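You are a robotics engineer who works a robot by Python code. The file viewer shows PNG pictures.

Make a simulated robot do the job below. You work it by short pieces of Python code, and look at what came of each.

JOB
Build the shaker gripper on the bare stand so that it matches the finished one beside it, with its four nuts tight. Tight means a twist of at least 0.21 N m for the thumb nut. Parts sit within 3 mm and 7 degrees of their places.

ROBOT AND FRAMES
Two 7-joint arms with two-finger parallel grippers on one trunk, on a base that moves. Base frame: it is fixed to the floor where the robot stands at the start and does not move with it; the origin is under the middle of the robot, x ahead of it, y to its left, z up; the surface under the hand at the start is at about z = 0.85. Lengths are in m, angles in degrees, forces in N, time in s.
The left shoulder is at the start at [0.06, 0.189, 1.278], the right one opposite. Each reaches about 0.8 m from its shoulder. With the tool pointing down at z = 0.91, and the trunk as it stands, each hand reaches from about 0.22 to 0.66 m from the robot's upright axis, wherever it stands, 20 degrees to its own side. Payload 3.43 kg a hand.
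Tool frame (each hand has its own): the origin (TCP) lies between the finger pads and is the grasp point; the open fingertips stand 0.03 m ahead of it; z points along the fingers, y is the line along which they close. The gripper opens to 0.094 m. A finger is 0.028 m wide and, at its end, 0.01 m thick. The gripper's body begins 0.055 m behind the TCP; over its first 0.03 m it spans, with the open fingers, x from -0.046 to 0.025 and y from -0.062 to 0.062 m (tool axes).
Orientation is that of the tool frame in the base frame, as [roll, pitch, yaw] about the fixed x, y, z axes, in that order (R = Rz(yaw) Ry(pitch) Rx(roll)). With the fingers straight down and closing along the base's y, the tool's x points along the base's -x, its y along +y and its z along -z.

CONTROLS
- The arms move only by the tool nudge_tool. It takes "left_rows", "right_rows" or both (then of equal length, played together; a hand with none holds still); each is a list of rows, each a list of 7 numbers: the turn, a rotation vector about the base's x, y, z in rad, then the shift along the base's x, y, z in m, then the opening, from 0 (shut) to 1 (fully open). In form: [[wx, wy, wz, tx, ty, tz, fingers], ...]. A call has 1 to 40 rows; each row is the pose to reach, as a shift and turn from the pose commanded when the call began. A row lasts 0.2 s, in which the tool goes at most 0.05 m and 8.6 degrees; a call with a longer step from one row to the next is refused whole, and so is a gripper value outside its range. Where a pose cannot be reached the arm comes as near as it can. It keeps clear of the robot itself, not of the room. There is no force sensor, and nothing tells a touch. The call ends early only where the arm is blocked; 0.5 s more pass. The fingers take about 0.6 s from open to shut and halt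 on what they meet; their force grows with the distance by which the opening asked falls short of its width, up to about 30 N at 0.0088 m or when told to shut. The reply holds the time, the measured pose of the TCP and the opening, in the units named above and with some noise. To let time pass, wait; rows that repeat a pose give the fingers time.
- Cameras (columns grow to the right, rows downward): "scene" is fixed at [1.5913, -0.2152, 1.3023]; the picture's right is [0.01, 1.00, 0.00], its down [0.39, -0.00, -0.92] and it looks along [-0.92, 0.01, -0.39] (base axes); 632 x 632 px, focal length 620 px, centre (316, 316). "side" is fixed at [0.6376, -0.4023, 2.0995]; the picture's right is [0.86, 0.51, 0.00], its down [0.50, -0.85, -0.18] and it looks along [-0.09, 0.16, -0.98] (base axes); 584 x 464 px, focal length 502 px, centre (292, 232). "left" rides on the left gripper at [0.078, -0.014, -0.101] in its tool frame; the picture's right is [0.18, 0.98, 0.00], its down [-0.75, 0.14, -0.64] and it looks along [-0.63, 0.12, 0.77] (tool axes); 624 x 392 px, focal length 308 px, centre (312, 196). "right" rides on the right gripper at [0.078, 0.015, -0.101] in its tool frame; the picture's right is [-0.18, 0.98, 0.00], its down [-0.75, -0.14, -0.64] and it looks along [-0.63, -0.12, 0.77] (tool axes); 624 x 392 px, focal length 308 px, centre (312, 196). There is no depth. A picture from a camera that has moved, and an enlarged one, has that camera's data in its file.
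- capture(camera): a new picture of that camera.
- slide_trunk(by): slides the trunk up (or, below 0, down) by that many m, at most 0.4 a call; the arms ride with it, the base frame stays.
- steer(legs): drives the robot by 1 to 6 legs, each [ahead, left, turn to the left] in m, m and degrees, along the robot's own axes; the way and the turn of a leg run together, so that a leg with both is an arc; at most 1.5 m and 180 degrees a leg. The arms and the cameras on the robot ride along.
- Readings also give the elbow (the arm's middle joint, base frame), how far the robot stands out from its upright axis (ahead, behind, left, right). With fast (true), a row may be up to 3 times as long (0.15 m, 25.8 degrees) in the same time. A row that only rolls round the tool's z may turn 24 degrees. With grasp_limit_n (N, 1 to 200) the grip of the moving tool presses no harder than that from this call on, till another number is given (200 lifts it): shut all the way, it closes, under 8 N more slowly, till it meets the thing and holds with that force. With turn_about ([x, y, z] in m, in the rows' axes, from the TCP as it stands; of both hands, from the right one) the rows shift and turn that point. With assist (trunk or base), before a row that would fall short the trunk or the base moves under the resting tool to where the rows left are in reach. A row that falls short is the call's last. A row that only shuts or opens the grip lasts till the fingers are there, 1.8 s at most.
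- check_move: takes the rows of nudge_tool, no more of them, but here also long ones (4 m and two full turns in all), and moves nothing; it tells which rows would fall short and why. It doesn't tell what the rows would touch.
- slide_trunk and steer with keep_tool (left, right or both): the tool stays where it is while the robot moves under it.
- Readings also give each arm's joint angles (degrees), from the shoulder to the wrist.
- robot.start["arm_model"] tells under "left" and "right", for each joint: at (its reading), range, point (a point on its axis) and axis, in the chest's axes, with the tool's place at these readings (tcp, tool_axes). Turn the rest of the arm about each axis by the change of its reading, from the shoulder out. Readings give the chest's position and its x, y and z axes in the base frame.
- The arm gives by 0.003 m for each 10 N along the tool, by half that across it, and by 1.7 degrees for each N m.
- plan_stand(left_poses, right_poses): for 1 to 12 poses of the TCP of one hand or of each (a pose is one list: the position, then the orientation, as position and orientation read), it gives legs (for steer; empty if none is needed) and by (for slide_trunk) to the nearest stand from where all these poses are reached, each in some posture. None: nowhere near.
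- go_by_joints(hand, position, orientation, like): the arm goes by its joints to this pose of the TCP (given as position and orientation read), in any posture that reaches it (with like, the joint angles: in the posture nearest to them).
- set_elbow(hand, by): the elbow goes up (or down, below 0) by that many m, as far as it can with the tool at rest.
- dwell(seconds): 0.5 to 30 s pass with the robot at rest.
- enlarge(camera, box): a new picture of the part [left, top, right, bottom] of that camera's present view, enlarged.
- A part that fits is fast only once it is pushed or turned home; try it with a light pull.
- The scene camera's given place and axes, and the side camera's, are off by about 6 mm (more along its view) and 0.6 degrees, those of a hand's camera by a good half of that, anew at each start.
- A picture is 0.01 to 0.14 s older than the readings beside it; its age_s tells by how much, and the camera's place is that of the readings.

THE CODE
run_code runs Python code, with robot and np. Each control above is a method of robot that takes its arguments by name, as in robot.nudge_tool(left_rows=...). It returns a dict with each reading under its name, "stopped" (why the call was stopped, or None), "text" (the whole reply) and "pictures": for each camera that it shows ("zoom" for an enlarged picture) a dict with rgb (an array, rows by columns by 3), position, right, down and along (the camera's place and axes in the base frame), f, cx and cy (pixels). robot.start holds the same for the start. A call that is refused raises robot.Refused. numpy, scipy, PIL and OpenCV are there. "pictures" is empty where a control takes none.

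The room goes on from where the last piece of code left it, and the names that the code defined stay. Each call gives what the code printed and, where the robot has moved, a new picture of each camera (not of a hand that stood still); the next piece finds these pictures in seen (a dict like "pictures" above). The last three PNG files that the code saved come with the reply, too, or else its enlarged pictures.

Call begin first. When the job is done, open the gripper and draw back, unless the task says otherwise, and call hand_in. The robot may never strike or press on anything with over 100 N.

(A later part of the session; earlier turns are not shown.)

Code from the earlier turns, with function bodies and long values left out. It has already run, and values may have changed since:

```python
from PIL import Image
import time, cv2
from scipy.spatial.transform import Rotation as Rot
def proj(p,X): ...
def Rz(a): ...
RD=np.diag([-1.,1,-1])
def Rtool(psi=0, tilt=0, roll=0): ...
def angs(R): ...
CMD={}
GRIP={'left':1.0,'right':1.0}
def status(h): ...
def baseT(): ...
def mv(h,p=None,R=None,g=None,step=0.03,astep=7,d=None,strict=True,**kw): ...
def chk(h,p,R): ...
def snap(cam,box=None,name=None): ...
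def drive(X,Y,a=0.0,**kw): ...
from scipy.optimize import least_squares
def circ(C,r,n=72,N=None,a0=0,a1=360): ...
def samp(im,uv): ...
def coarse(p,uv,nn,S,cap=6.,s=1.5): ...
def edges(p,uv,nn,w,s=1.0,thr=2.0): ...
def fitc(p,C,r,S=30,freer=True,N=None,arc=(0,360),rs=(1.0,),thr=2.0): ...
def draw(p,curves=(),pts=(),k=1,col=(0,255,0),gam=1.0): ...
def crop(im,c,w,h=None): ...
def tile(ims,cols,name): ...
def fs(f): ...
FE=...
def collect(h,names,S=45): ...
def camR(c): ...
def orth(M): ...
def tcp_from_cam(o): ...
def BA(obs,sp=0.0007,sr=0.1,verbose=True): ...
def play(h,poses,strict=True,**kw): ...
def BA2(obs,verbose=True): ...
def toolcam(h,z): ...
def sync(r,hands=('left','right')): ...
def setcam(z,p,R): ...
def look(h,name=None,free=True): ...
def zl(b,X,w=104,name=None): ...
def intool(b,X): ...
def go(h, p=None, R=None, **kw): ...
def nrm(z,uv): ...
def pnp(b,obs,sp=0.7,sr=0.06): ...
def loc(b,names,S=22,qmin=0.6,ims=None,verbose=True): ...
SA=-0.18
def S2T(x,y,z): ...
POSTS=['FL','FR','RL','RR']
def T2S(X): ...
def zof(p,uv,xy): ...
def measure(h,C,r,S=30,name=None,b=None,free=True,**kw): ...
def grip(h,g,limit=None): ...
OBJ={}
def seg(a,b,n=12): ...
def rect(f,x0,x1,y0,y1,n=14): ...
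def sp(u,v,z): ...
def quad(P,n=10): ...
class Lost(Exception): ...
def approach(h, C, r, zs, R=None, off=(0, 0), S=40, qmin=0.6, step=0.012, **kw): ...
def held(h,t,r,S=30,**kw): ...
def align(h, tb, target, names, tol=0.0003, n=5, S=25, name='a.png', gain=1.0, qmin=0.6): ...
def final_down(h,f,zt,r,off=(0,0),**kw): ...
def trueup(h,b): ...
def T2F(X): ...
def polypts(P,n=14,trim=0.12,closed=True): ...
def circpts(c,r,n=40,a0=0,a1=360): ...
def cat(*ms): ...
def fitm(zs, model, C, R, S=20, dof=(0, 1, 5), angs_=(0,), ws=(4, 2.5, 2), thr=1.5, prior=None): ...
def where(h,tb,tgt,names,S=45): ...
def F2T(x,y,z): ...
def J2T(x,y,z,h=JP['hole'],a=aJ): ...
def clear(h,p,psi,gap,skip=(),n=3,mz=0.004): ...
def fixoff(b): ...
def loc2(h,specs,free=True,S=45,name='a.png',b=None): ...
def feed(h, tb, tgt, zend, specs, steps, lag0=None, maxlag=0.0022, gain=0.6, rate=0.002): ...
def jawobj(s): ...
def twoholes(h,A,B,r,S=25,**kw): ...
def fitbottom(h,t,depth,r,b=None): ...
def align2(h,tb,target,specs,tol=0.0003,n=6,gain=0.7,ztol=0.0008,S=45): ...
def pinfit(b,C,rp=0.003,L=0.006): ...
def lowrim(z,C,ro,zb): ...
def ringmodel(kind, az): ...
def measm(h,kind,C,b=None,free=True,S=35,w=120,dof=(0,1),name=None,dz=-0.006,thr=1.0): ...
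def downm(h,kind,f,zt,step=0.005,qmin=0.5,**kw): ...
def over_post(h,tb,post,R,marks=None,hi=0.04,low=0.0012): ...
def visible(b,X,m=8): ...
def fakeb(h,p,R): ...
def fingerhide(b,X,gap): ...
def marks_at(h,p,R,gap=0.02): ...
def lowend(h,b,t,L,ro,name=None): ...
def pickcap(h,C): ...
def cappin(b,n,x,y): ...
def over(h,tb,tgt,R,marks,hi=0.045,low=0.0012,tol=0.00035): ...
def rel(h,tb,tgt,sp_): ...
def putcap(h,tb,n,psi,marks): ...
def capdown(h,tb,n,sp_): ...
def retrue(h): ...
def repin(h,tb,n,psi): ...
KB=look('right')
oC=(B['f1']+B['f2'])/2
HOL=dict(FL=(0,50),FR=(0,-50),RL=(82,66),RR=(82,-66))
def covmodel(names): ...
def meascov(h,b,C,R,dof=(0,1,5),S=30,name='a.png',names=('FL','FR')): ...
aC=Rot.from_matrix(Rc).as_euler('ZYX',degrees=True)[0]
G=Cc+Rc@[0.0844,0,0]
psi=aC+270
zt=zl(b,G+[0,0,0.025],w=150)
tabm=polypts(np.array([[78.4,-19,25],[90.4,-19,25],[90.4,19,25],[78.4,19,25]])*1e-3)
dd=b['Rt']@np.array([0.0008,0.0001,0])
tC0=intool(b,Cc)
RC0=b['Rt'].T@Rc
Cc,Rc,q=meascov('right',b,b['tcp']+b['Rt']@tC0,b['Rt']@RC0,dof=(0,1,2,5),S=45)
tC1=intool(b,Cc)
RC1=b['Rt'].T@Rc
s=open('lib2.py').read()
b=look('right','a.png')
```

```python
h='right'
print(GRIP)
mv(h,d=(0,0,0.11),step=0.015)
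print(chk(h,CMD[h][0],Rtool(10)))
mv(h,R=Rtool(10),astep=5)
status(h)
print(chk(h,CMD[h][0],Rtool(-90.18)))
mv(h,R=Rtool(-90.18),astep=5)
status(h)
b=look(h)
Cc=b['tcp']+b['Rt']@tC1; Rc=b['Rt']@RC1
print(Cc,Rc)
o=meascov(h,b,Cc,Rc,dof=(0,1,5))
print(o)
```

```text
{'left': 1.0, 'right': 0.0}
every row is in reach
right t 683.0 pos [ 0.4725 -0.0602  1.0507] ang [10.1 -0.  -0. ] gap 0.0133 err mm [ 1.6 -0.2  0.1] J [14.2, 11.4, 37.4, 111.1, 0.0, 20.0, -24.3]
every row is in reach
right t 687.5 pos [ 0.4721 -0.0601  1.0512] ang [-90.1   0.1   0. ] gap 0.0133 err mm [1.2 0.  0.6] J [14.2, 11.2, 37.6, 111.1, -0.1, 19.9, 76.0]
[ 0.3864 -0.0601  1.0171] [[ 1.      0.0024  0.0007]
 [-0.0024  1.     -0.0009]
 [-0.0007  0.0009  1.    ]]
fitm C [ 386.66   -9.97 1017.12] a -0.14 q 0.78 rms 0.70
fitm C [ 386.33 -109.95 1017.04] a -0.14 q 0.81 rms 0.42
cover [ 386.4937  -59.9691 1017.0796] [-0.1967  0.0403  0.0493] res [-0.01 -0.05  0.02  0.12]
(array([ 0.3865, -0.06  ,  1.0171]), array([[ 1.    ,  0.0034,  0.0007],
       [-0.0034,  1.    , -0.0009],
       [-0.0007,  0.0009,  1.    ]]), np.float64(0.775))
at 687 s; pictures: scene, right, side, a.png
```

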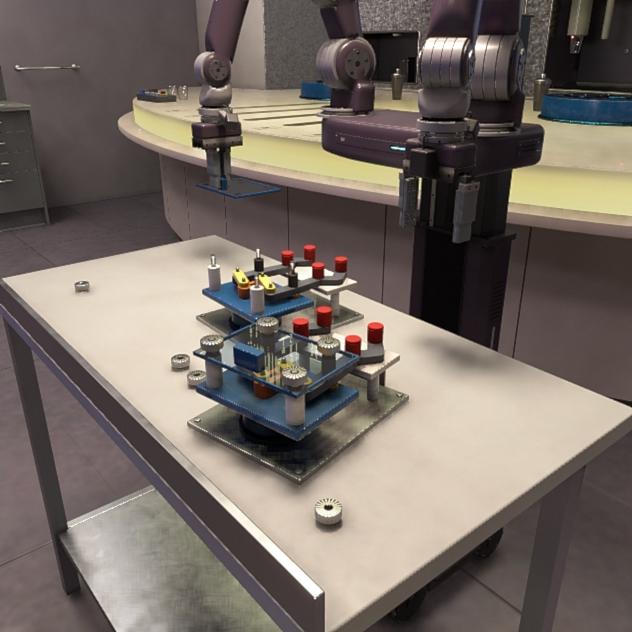

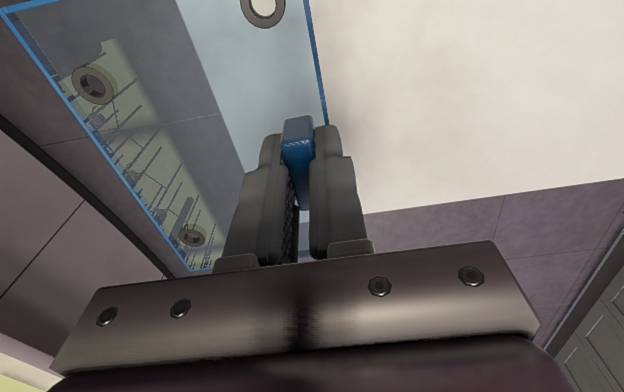

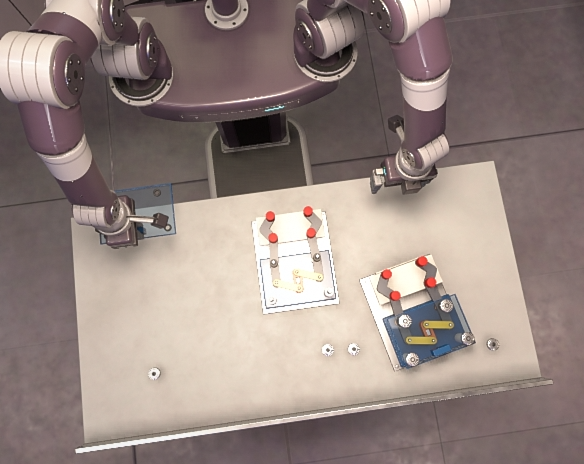

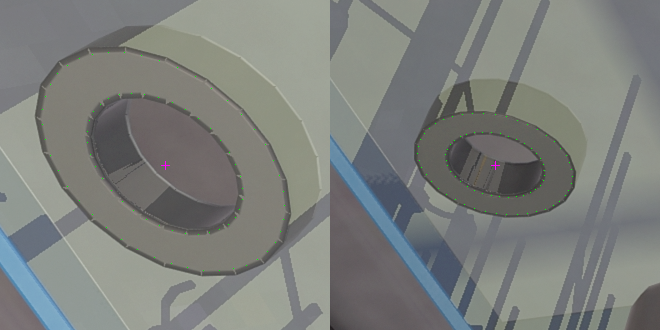

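```python
drive(0.21,0.30)
retrue('right'); 
h='right'
Rp=Rtool(SA-90)
print(SA, RC1)
# wanted tool rotation so that cover axes = stand axes
Rw=Rz(SA)@RC1.T
print(angs(Rw))
O=S2T(0,0,0.958); print(O)
pw=O-Rw@tC1; print(pw)
print(chk(h,pw+[0,0,0.055],Rw), chk(h,pw,Rw))
go(h,np.r_[pw[:2],1.05],Rw,step=0.02)
status(h)
b=look(h,'b.png')
for n in POSTS: print(n,proj(b,FE[n][0]),visible(b,FE[n][0]))
```

```text
base [ 0.2125  0.2977 -0.2   ]
-0.18 [[-0.0004  1.     -0.0028]
 [ 1.      0.0004  0.0012]
 [ 0.0012 -0.0028 -1.    ]]
[-90.1586   0.1579   0.0677]
[0.5708 0.2756 0.958 ]
[0.6557 0.2763 0.9919]
every row is in reach every row is in reach
right t 692.4 pos [0.6555 0.2779 1.0503] ang [-90.1   0.2   0. ] gap 0.0133 err mm [-0.2  1.6  0.3] J [-24.1, 30.1, 27.9, 86.5, -0.3, 35.4, 114.2]
FL [136.3283  59.2776] True
FR [209.0379 196.2684] True
RL [273.4566  -8.2753] False
RR [319.8467 196.4243] True
at 692 s; pictures: scene, right, left, side, b.png
```

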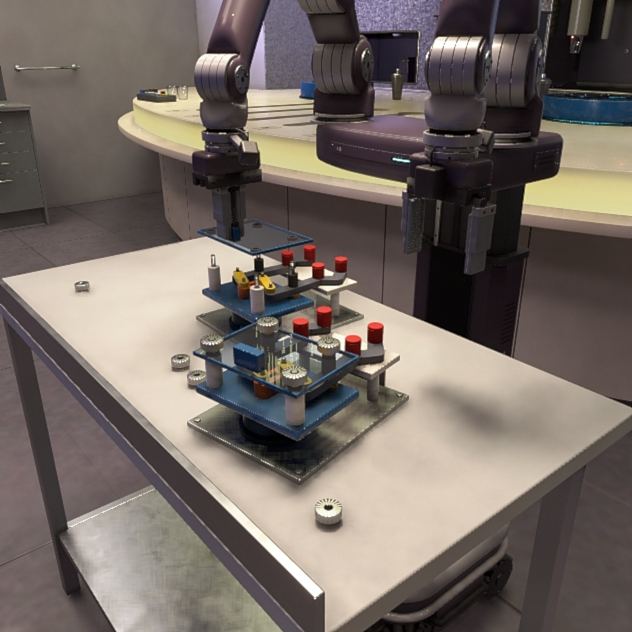

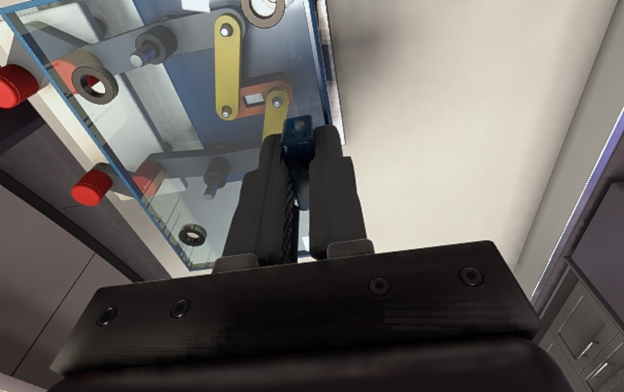

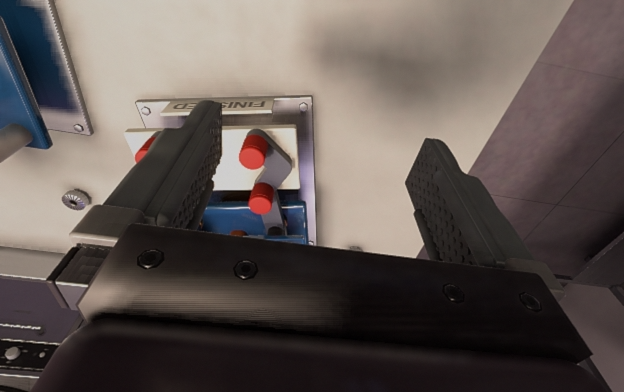

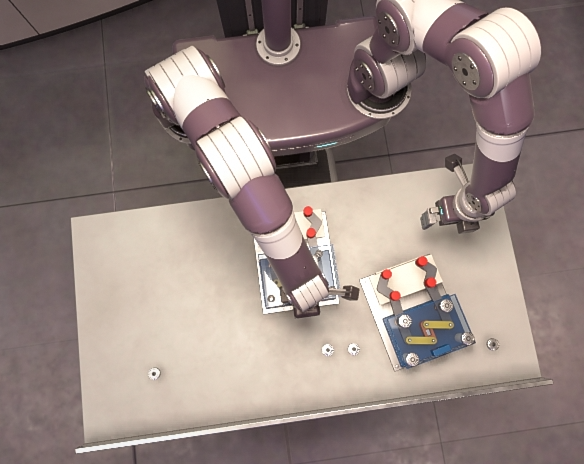

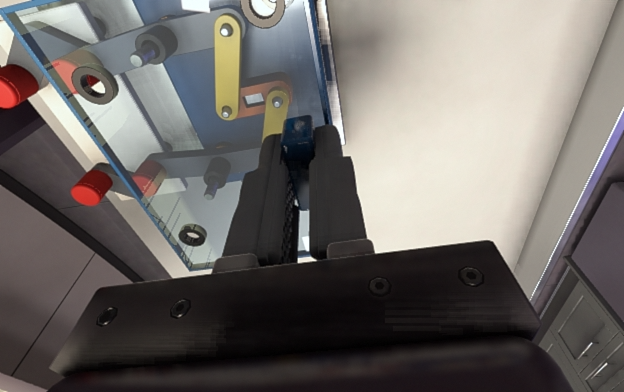

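```python
h='right'
def covrel(b,label=''):
    C=b['tcp']+b['Rt']@tC1; R=b['Rt']@RC1
    out={}
    for n,(x,y) in HOL.items():
        P=C+R@np.array([x,y,-5.])*1e-3
        out[n]=(P-FE[n][0])*1000
    print(label,' '.join('%s %s'%(n,np.round(v,2)) for n,v in out.items()),'ang',np.round(angs(b['Rt']),2))
    return out
b=loc2(h,[('FL',None),('FR',None),('cn',None),('cf',None),('jl',None)],name='a.png')
covrel(b)
```

```text
loc2 ['FL', 'FR', 'cn'] [ 0.52  0.84 -0.69  0.02  0.12  0.1 ] 3.88  FL [ 0.43  1.69 37.5 ] FR [ 0.82  1.69 37.57] RL [ 0.37  2.01 37.28] RR [ 0.88  2.01 37.37] ang [-89.93   0.2   -0.08]
at 692 s; pictures: a.png
```

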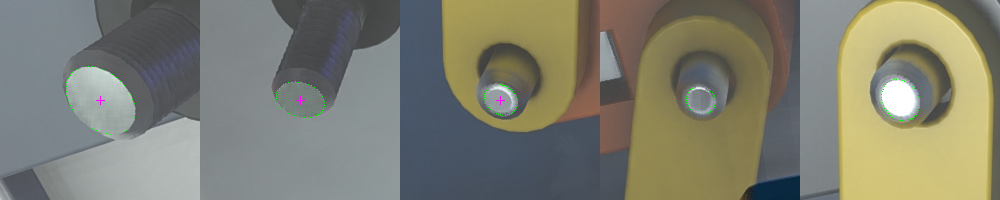

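```python
SPC=[('FL',None),('FR',None)]
b=loc2(h,SPC,name='a.png'); o=covrel(b); trueup(h,b)
m=np.mean(list(o.values()),0)
mv(h,d=(-m[0]*1e-3,-m[1]*1e-3,-0.014),step=0.01)
b=loc2(h,SPC,name='b.png'); o=covrel(b)
Image.fromarray(b['rgb']).save('c.png')
```

```text
loc2 ['FL', 'FR'] [0.19 0.1  0.25 0.03 0.   0.05] 0.13  FL [ 0.59  1.74 37.84] FR [ 0.9   1.74 37.9 ] RL [ 0.54  1.99 37.78] RR [ 0.95  1.99 37.86] ang [-89.98   0.19   0.04]
loc2 ['FL', 'FR'] [-0.53 -0.23  0.37  0.01  0.    0.02] 0.04  FL [-0.36 -0.65 24.06] FR [-0.21 -0.65 23.89] RL [-0.38 -0.53 24.05] RR [-0.19 -0.53 23.83] ang [-90.08   0.06   0.04]
at 693 s; pictures: scene, right, side, a.png, b.png, c.png
```

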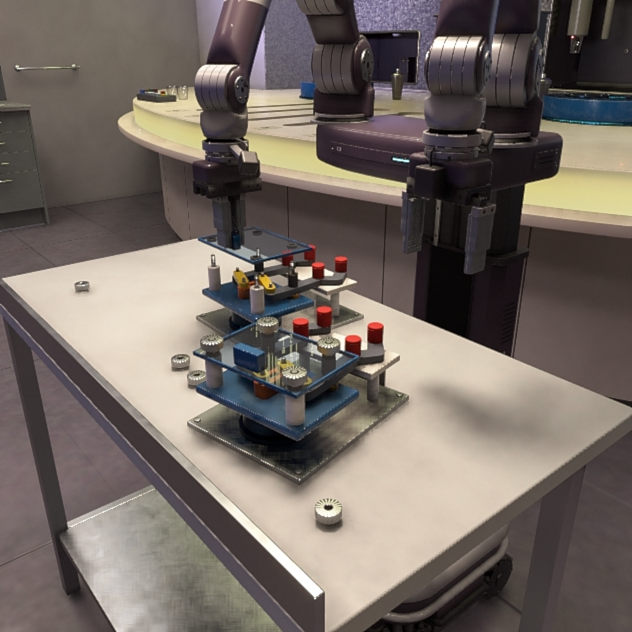

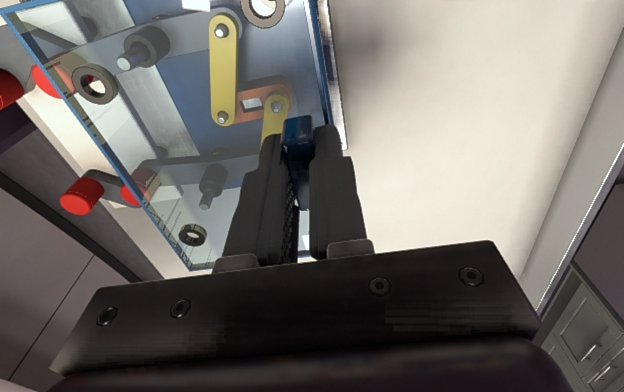

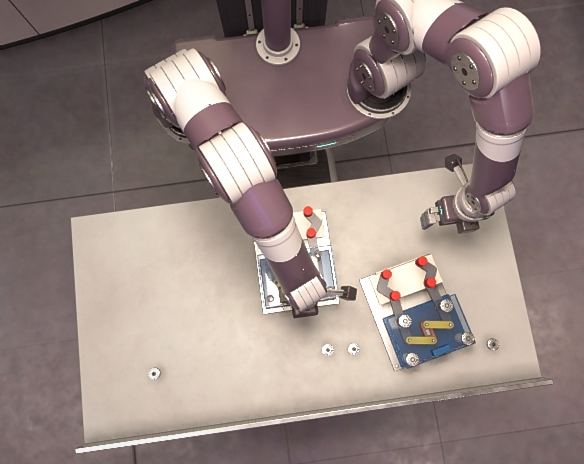

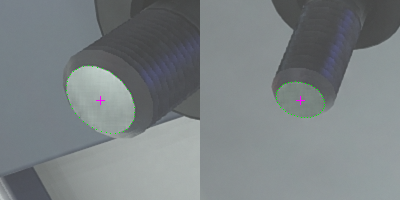

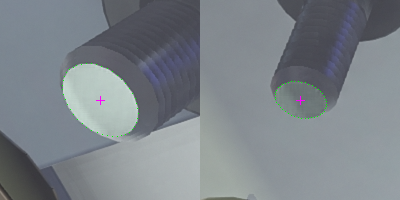

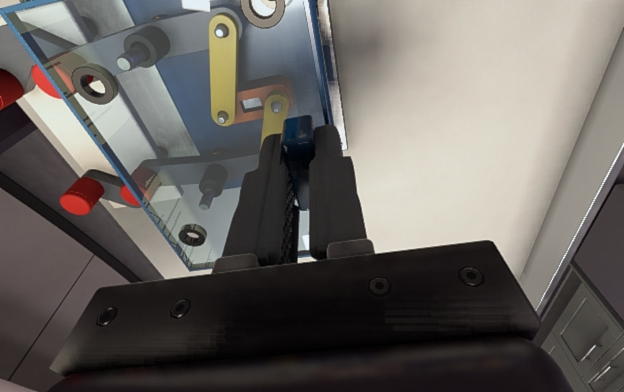

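```python
ims=[]
TMP={}
for n,X,r in [('cn',FE['cn'][0],0.0017),('cf',FE['cf'][0],0.0017),('jl',FE['jl'][0],0.002),('kT',np.array([0.4597,0.2321,0.955]),0.0100),('kM',np.array([0.5114,0.2319,0.955]),0.010)]:
    z=zl(b,X); f=fitc(z,X,r,S=40,rs=(0.85,1,1.15)); print(n,fs(f)); TMP[n]=f
    ims.append(crop(draw(z,[f['curve']],[f['uv']]),f['uv'],260))
tile(ims,3,'a.png')
```

```text
cn C [597.15 275.05 946.  ] r 1.93 q 0.82 rms 0.43
cf C [635.11 275.2  946.  ] r 1.62 q 0.84 rms 0.44
jl C [616.02 325.51 946.  ] r 1.69 q 0.83 rms 0.47
kT C [460.39 232.78 955.  ] r 10.52 q 0.72 rms 0.42
kM C [511.89 232.49 955.  ] r 10.17 q 0.46 rms 0.33
at 693 s; pictures: a.png
```

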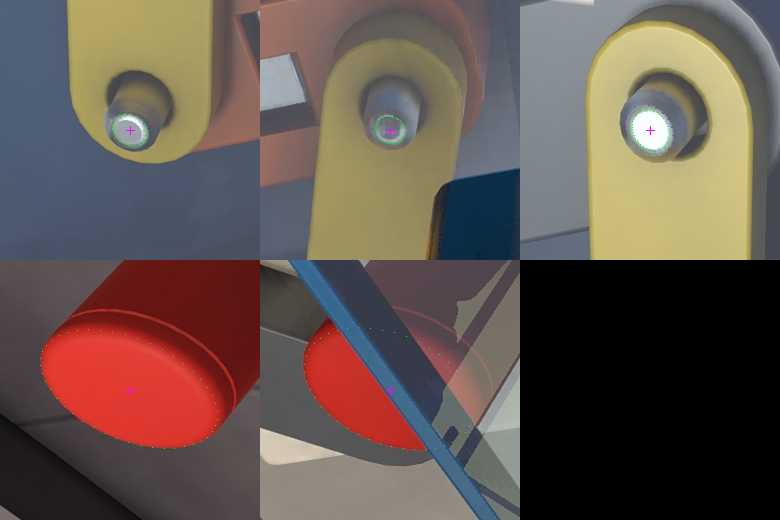

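```python
for n in ('cn','cf','jl','kT'): FE['t'+n]=[TMP[n]['C'].copy(),TMP[n]['r']]
SPT=[('tcn',None),('tcf',None),('tjl',None),('tkT',None)]
mv(h,d=(0.0002,0.0004,-0.008),step=0.005)
b=loc2(h,SPC,name='a.png'); o=covrel(b)
b2=loc2(h,SPT,name='b.png'); o2=covrel(b2)
```

```text
loc2 ['FL', 'FR'] [ 0.65 -0.33 -0.02  0.01 -0.    0.03] 0.06  FL [ 0.48 -0.58 16.02] FR [ 0.7  -0.58 15.94] RL [ 0.44 -0.4  15.94] RR [ 0.74 -0.4  15.84] ang [-90.03   0.11   0.  ]
loc2 ['tcn', 'tcf', 'tjl', 'tkT'] [ 0.26 -0.19  0.3   0.02 -0.03 -0.02] 0.48  FL [ 0.62 -0.53 16.27] FR [ 0.76 -0.53 16.18] RL [ 0.6  -0.41 16.23] RR [ 0.78 -0.41 16.11] ang [-90.08   0.11   0.03]
at 694 s; pictures: scene, right, side, a.png, b.png
```

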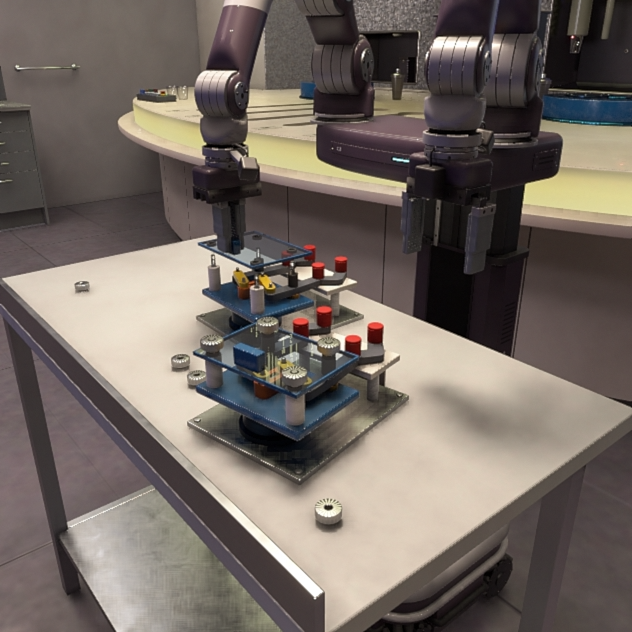

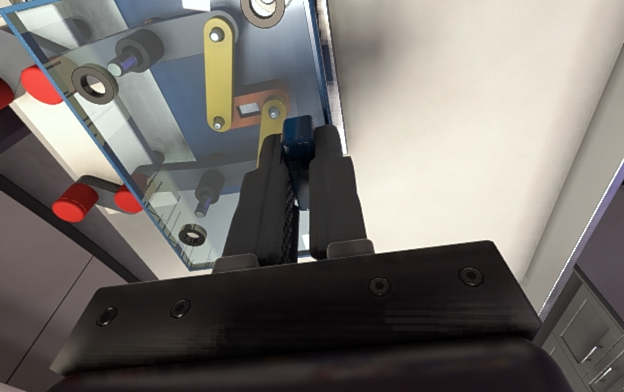

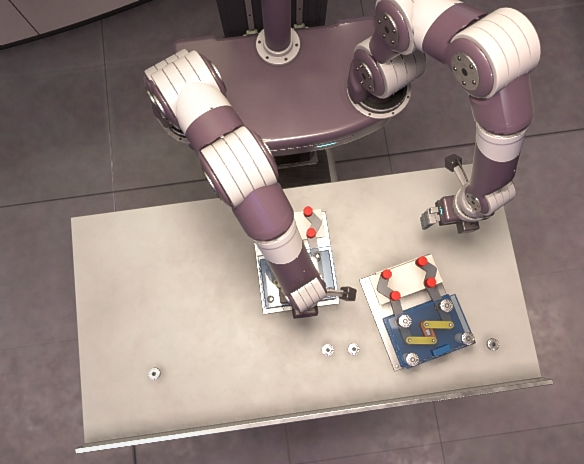

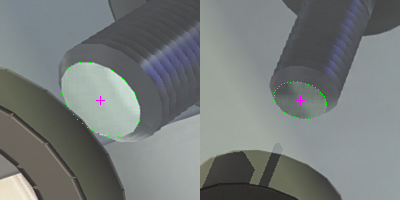

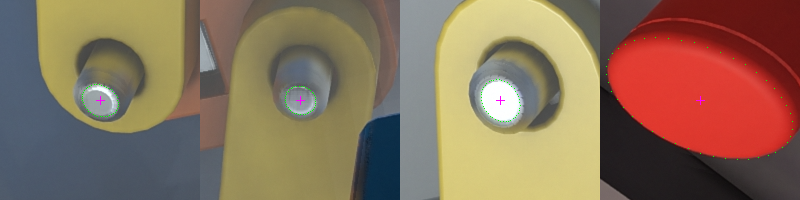

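```python
def covstep(dz,gain=0.7,o=None,name='b.png',specs=None):
    m=np.mean(list(o.values()),0)
    mv(h,d=(-gain*m[0]*1e-3,-gain*m[1]*1e-3,dz*1e-3),step=0.003)
    b=loc2(h,specs or SPT,name=name); return b,covrel(b)
b,o=covstep(-6,o=o2)
b,o=covstep(-5,o=o)
b,o=covstep(1.5-np.mean([v[2] for v in o.values()]),o=o)
ims=[]
for n in ('FL','FR','RL'):
    X=FE[n][0]
    z=zl(b,X); ims.append(crop(draw(z,[proj(z,circ(X,0.00294))],gam=0.7),proj(z,X),380))
tile(ims,3,'a.png')
```

```text
loc2 ['tcn', 'tcf'] [-0.82 -0.34 -0.07 -0.   -0.03 -0.07] 0.42  FL [-1.16 -0.42 10.28] FR [-1.13 -0.42 10.22] RL [-1.17 -0.39 10.27] RR [-1.12 -0.39 10.2 ] ang [-90.14   0.13   0.06]
loc2 ['tcn', 'tcf', 'tjl', 'tkT'] [ 0.39 -0.04  0.23  0.01  0.08 -0.04] 0.74  FL [-0.18 -0.29  5.5 ] FR [-0.09 -0.29  5.41] RL [-0.2  -0.21  5.39] RR [-0.07 -0.21  5.27] ang [-90.1    0.11  -0.02]
loc2 ['tcn', 'tcf', 'tjl', 'tkT'] [ 0.34  0.25 -0.12  0.    0.02 -0.02] 0.81  FL [-0.08  0.38  1.25] FR [0.06 0.38 1.12] RL [-0.1   0.49  1.23] RR [0.08 0.49 1.06] ang [-90.08   0.08   0.04]
at 696 s; pictures: scene, right, side, b.png, a.png
```

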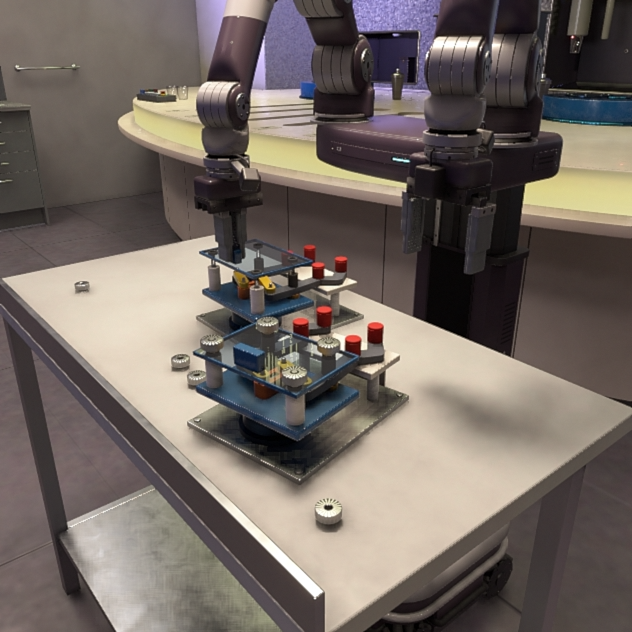

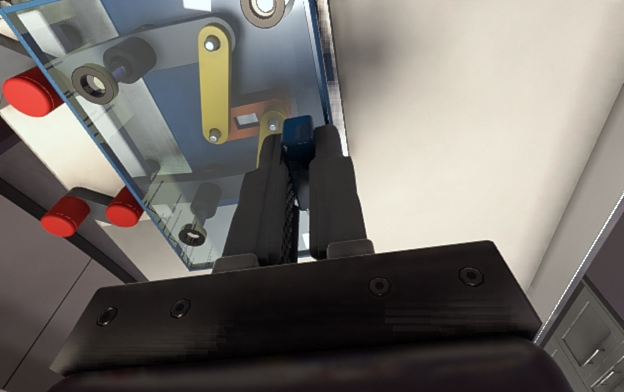

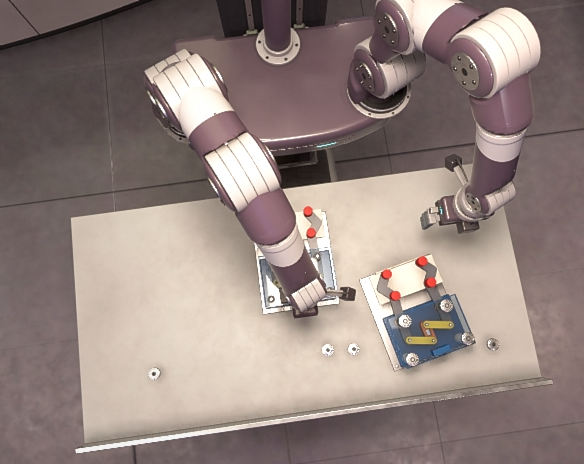

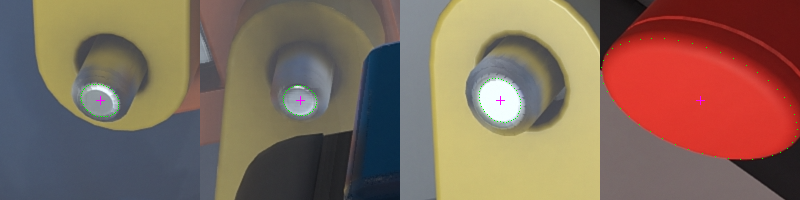

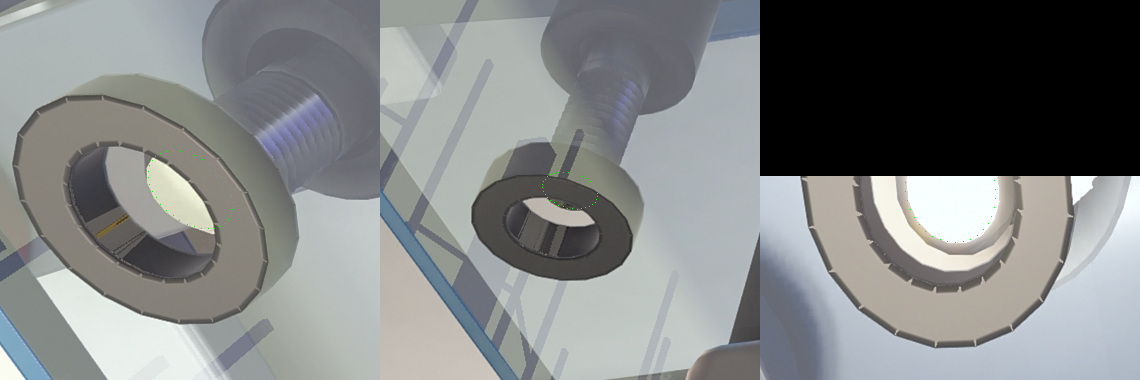

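```python
def covin(b):
    Cc=b['tcp']+b['Rt']@tC1; Rc=b['Rt']@RC1
    C,R,q=meascov(h,b,Cc,Rc,dof=(0,1,5))
    print('   shift in hand',np.round((C-Cc)*1000,2),q)
for dz in (-2.5,-2.5,-2.5):
    z0=np.mean([v[2] for v in o.values()])
    b,o=covstep(dz,o=o,gain=0.5)
    z1=np.mean([v[2] for v in o.values()])
    covin(b)
    if z1-z0>dz+1.3: print('lag'); break
```

```text
loc2 ['tcn', 'tcf'] [-0.46 -0.03  0.73 -0.   -0.03 -0.09] 0.45  FL [-0.38 -0.31 -0.19] FR [-0.32 -0.31 -0.31] RL [-0.39 -0.26 -0.15] RR [-0.31 -0.26 -0.3 ] ang [-90.12   0.09   0.09]
fitm C [570.74 325.39 978.17] a -0.14 q 0.81 rms 0.60
fitm C [570.38 225.47 978.05] a -0.14 q 0.39 rms 0.26
cover [570.5496 275.4043 978.1112] [-0.2214 -0.0188  0.067 ] res [-0.04 -0.18  0.06  0.4 ]
   shift in hand [0.11 0.16 0.  ] 0.3875
loc2 ['tcn', 'tcf', 'tjl', 'tkT'] [ 0.3   0.08 -0.38  0.04 -0.   -0.03] 0.95  FL [ 0.26 -0.17 -3.34] FR [ 0.36 -0.17 -3.46] RL [ 0.24 -0.08 -3.35] RR [ 0.38 -0.08 -3.52] ang [-90.1    0.09   0.04]
fitm C [571.39 325.54 975.03] a -0.12 q 0.78 rms 0.58
fitm C [571.06 225.62 974.9 ] a -0.12 q 0.40 rms 0.29
cover [571.2175 275.5502 974.9618] [-0.2098  0.0257  0.0728] res [-0.04 -0.21  0.07  0.48]
   shift in hand [0.12 0.17 0.  ] 0.4
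loc2 ['tcn'] [ 0.29  0.03 -0.15  0.   -0.   -0.  ] 0.0  FL [ 0.63 -0.14 -6.05] FR [ 0.8  -0.14 -6.1 ] RL [ 0.6   0.01 -6.1 ] RR [ 0.83  0.01 -6.18] ang [-90.06   0.13   0.02]
fitm C [571.76 325.57 972.32] a -0.08 q 0.80 rms 0.60
fitm C [571.54 225.68 972.26] a -0.08 q 0.42 rms 0.37
cover [571.6369 275.5902 972.29  ] [-0.153   0.0455  0.0322] res [-0.05 -0.26  0.08  0.58]
   shift in hand [0.13 0.17 0.  ] 0.425
at 698 s; pictures: scene, right, side, b.png, a.png
```

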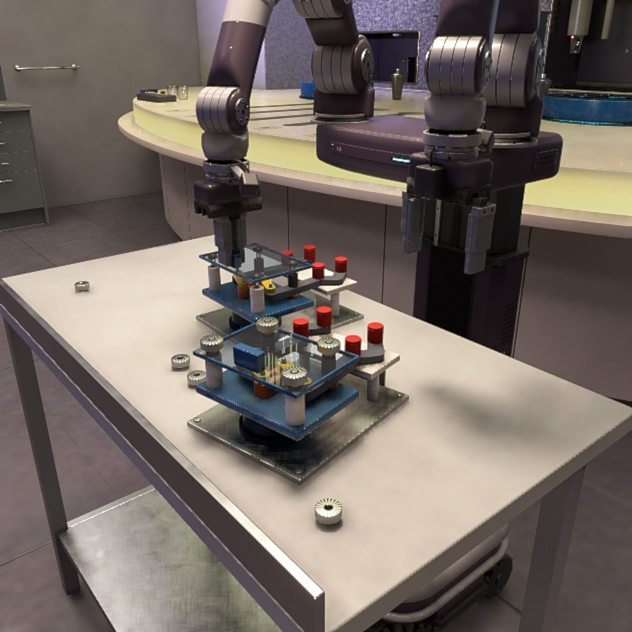

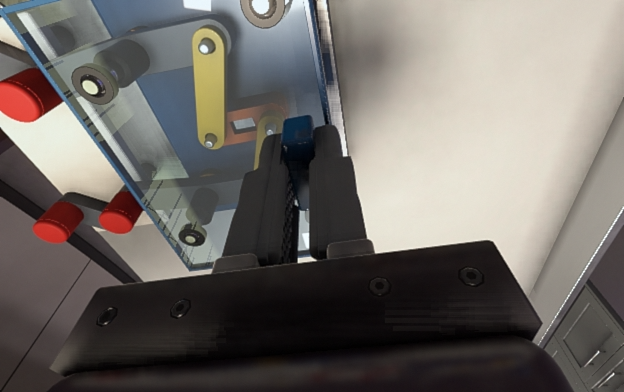

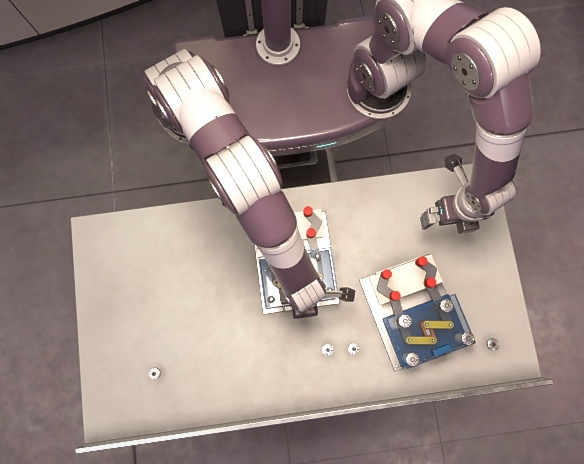

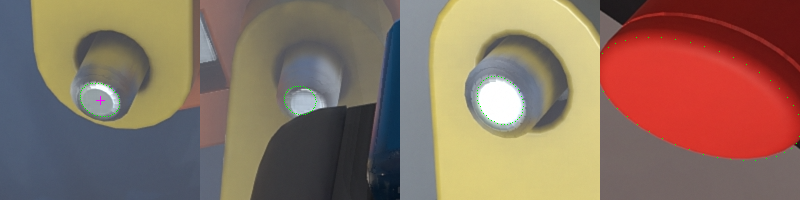

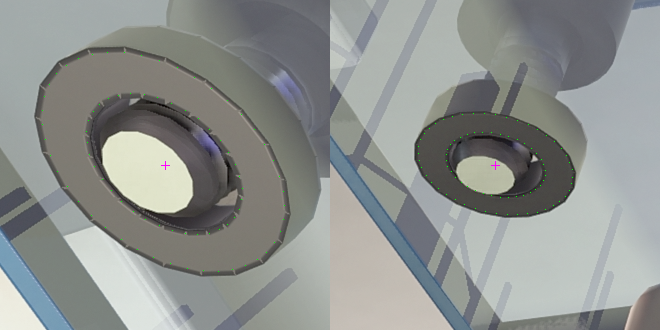

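```python
b=loc2(h,SPC,name='b.png'); o=covrel(b)
for dz in (-4,-4,-3,None):
    z0=np.mean([v[2] for v in o.values()])
    if dz is None: dz=-20.3-z0
    b,o=covstep(dz,o=o,gain=0.6,specs=SPC)
    z1=np.mean([v[2] for v in o.values()])
    covin(b)
    if z1-z0>dz+1.3: print('lag'); break
```

```text
loc2 ['FL', 'FR'] [ 0.18 -0.   -0.27  0.02 -0.    0.03] 0.05  FL [ 0.5  -0.19 -6.14] FR [ 0.72 -0.19 -6.24] RL [ 0.47 -0.01 -6.19] RR [ 0.75 -0.01 -6.32] ang [-90.03   0.11   0.02]
loc2 ['FL', 'FR'] [-0.21  0.19  0.   -0.01  0.   -0.01] 0.03  FL [ -0.15  -0.17 -10.62] FR [  0.08  -0.17 -10.69] RL [ -0.19   0.02 -10.68] RR [  0.11   0.02 -10.78] ang [-90.03   0.12   0.02]
fitm C [570.99 325.54 967.74] a -0.05 q 0.75 rms 0.65
fitm C [571.13 225.59 967.67] a -0.05 q 0.46 rms 0.63
cover [571.0563 275.553  967.7059] [0.0729 0.0504 0.0423] res [-0.03 -0.12  0.04  0.27]
   shift in hand [0.3  0.16 0.  ] 0.4625
loc2 ['FL', 'FR'] [-0.02 -0.73 -0.19  0.01 -0.    0.01] 0.02  FL [ -0.21  -0.77 -14.77] FR [  0.03  -0.77 -14.86] RL [ -0.24  -0.57 -14.77] RR [  0.07  -0.57 -14.89] ang [-90.02   0.11   0.05]
fitm C [570.96 324.94 963.6 ] a -0.04 q 0.66 rms 0.58
fitm C [571.   224.77 963.51] a -0.04 q 0.44 rms 0.60
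cover [570.9978 274.9142 963.5527] [0.0562 0.0159 0.0514] res [ 0.09  0.42 -0.13 -0.94]
   shift in hand [0.3  0.13 0.  ] 0.4375
loc2 ['FL', 'FR'] [-0.55 -0.25 -0.2   0.02 -0.    0.02] 0.04  FL [ -0.64  -0.84 -17.6 ] FR [ -0.4   -0.84 -17.7 ] RL [ -0.67  -0.65 -17.61] RR [ -0.37  -0.65 -17.74] ang [-90.03   0.1    0.05]
fitm C [570.54 324.87 960.76] a -0.05 q 0.69 rms 0.59
fitm C [570.36 225.35 960.66] a -0.05 q 0.57 rms 0.64
cover [570.3932 274.9479 960.7102] [-0.2056  0.0156  0.0563] res [-0.24 -1.18  0.36  2.65]
   shift in hand [0.12 0.24 0.  ] 0.575
loc2 ['FL', 'FR'] [ 0.08 -0.16  0.54  0.04  0.    0.06] 0.1  FL [  0.01  -0.68 -19.44] FR [  0.25  -0.69 -19.51] RL [ -0.03  -0.49 -19.4 ] RR [  0.28  -0.49 -19.49] ang [-90.02   0.12   0.09]
fitm C [571.17 325.03 958.93] a -0.04 q 0.71 rms 0.60
fitm C [571.18 224.86 958.86] a -0.04 q 0.50 rms 0.66
cover [571.197  274.9987 958.8911] [ 0.0412 -0.0178  0.0402] res [ 0.09  0.41 -0.13 -0.92]
   shift in hand [0.28 0.13 0.  ] 0.5
at 701 s; pictures: scene, right, side, b.png, a.png
```

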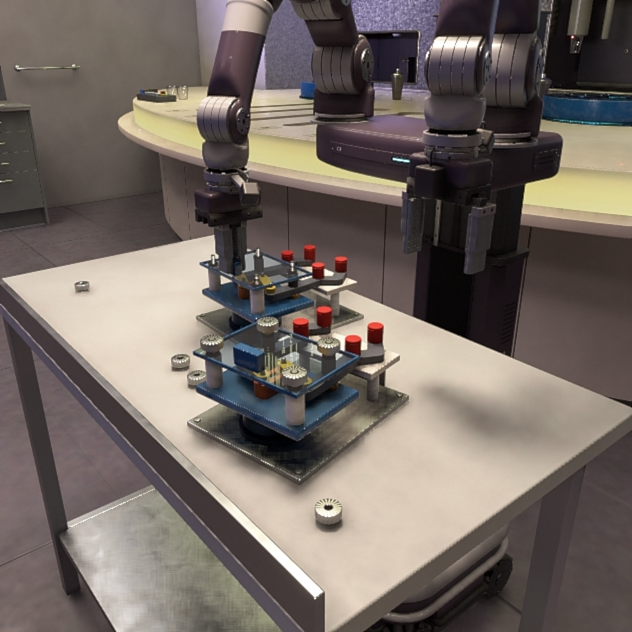

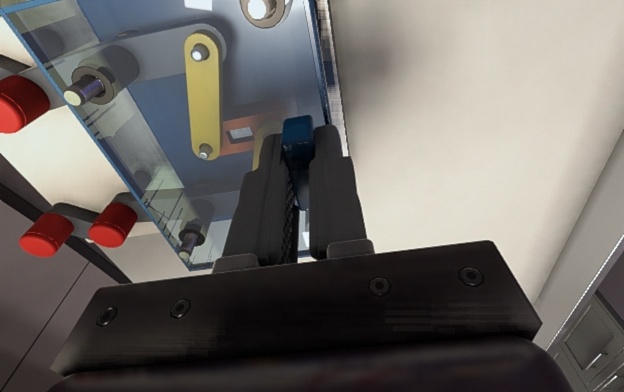

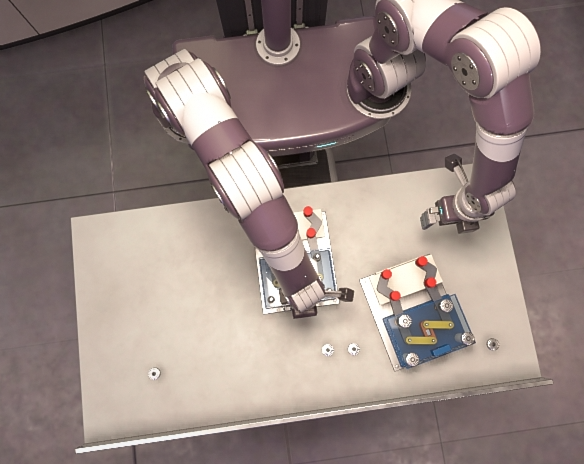

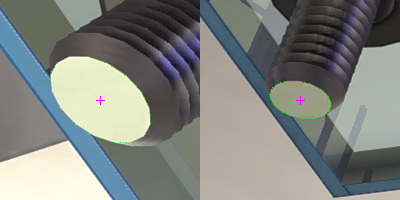

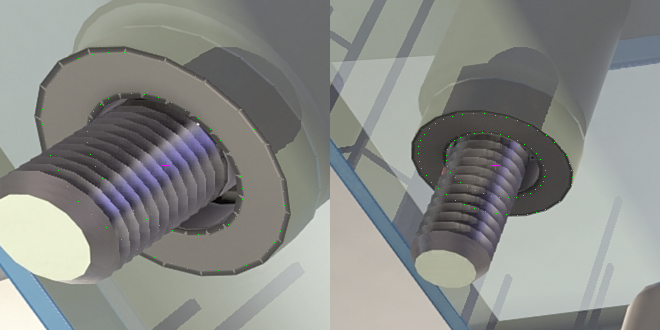

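```python
b,o=covstep(-1.2,o=o,gain=0.5,specs=SPC); covin(b); print(CMD[h][0])
```

```text
loc2 ['FL', 'FR'] [ 0.17 -0.27 -0.11  0.03 -0.    0.04] 0.08  FL [ -0.08  -0.65 -20.84] FR [  0.06  -0.65 -20.81] RL [ -0.11  -0.53 -20.97] RR [  0.09  -0.53 -20.93] ang [-90.07   0.17  -0.02]
fitm C [571.1  325.07 957.52] a -0.10 q 0.69 rms 0.60
fitm C [570.95 224.81 957.55] a -0.10 q 0.53 rms 0.61
cover [571.0547 275.027  957.5374] [-0.0282  0.0872 -0.0145] res [ 0.13  0.62 -0.2  -1.41]
   shift in hand [0.27 0.12 0.  ] 0.525
[0.6564 0.2789 0.9908]
at 702 s; pictures: scene, side, b.png, a.png
```

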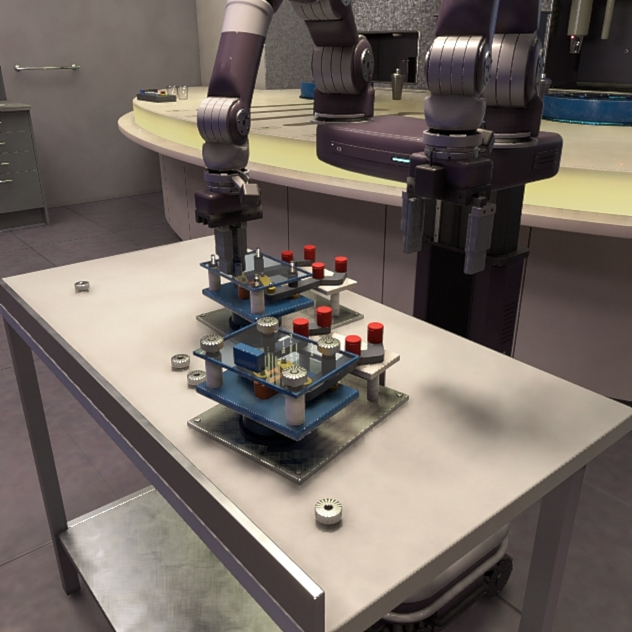

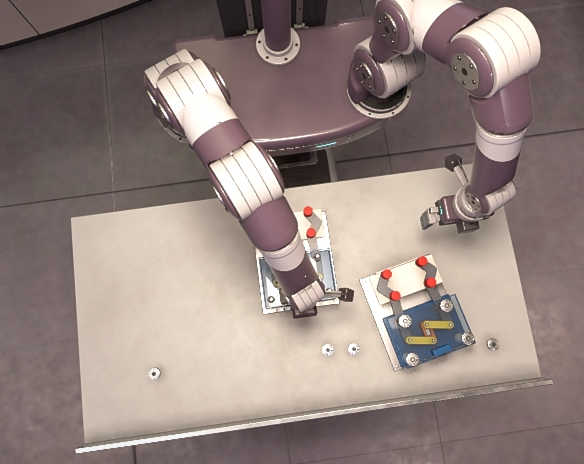

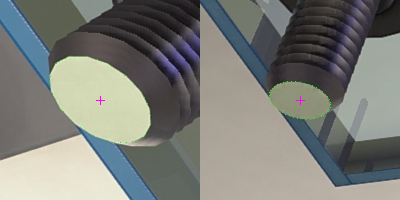

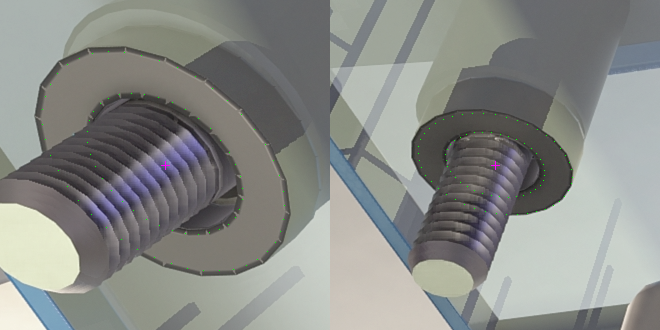

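```python
b,o=covstep(-0.8,o=o,gain=0.3,specs=SPC); covin(b); print(CMD[h][0])
grip(h,0.2,limit=10); grip(h,0.3)
b=loc2(h,SPC,name='b.png'); covin(b)
mv(h,d=(0,0,0.03),step=0.006)
mv(h,d=(0,0,0.03),step=0.015)
OBJ.pop('cover',None)
snap('scene',[190,215,330,355],'c.png');
```

```text
loc2 ['FL', 'FR'] [-0.21  0.16  0.54  0.01  0.    0.02] 0.03  FL [ -0.47  -0.28 -21.04] FR [ -0.16  -0.28 -20.94] RL [ -0.52  -0.02 -21.08] RR [ -0.11  -0.02 -20.94] ang [-89.98   0.22   0.05]
fitm C [570.7  325.46 957.32] a -0.00 q 0.75 rms 0.61
fitm C [570.65 225.96 957.42] a -0.00 q 0.59 rms 0.69
cover [570.6206 275.5399 957.3715] [-0.1396  0.0139 -0.0586] res [-0.25 -1.23  0.38  2.77]
   shift in hand [0.14 0.25 0.  ] 0.5875
[0.6564 0.2791 0.99  ]
gap 0.0189
gap 0.0279
loc2 ['FL', 'FR'] [ 0.67  0.1  -0.44  0.   -0.    0.  ] 0.01 fitm C [570.2  325.29 956.6 ] a 0.01 q 0.53 rms 0.49
fitm C [570.04 225.3  956.69] a 0.01 q 0.53 rms 0.56
cover [570.1208 275.2957 956.6433] [-0.0965  0.0778 -0.0548] res [-0.   -0.02  0.    0.04]
   shift in hand [-0.7   0.07  0.  ] 0.525
at 707 s; pictures: scene, right, side, b.png, a.png, c.png
```

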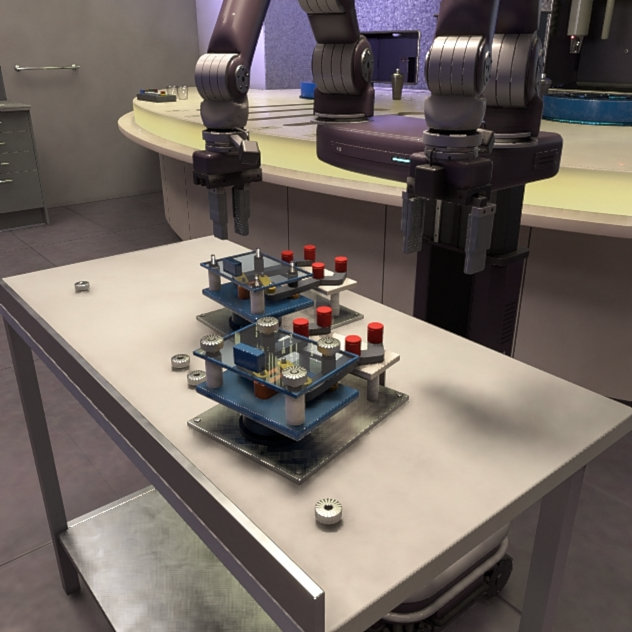

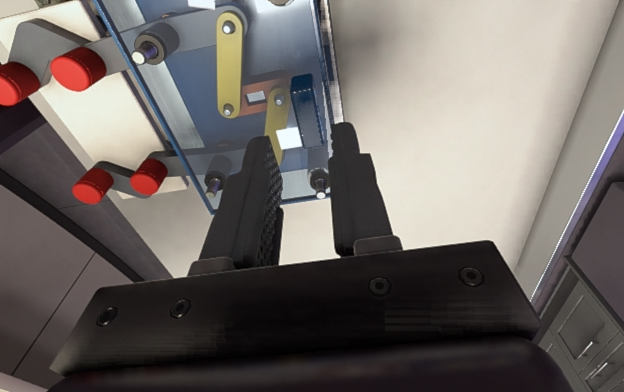

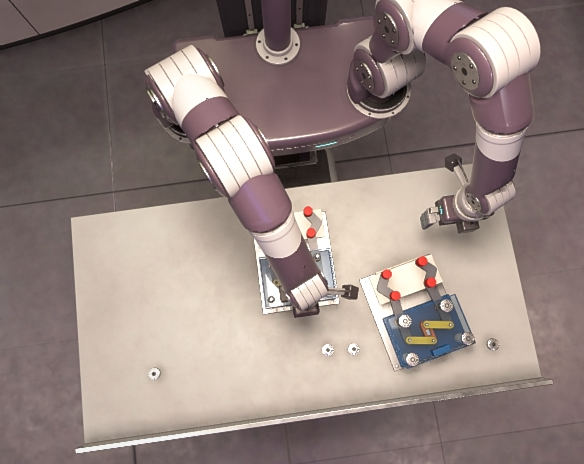

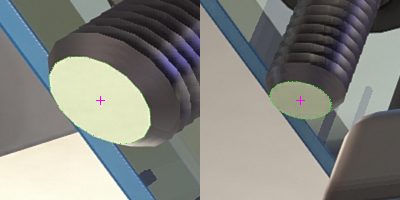

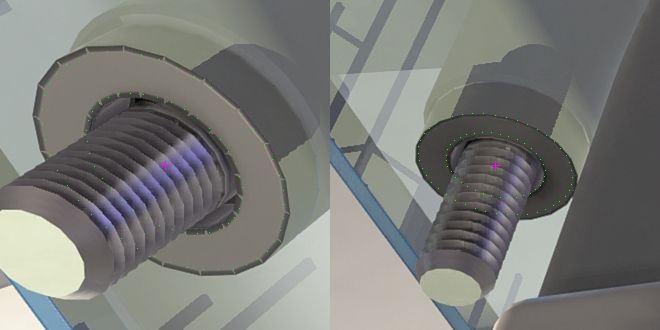

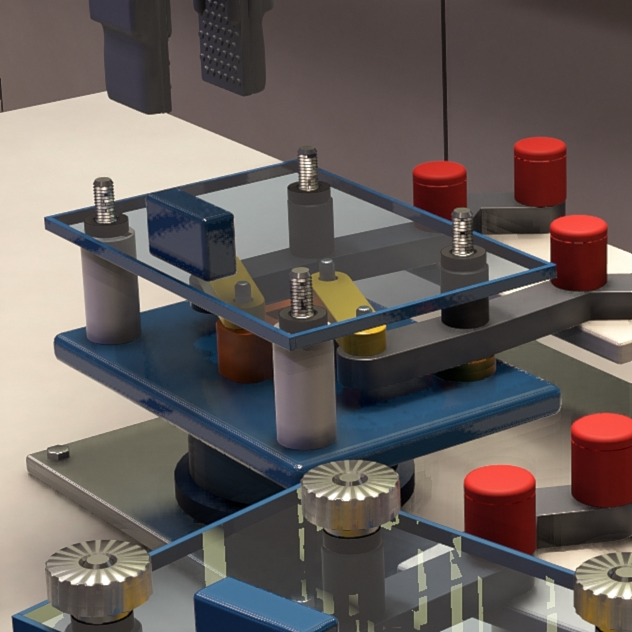

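```python
ims=[]
for box in ([160,340,220,400],[303,487,353,537],[62,267,102,307],[245,305,290,350],[270,355,320,405],[188,322,238,372]):
    ims.append(cv2.resize(snap('scene',box)['rgb'],(420,420)))
tile(ims,3,'a.png')
import shutil; shutil.copy('n0.png','b.png')
```

```text
at 707 s; pictures: a.png, b.png
```

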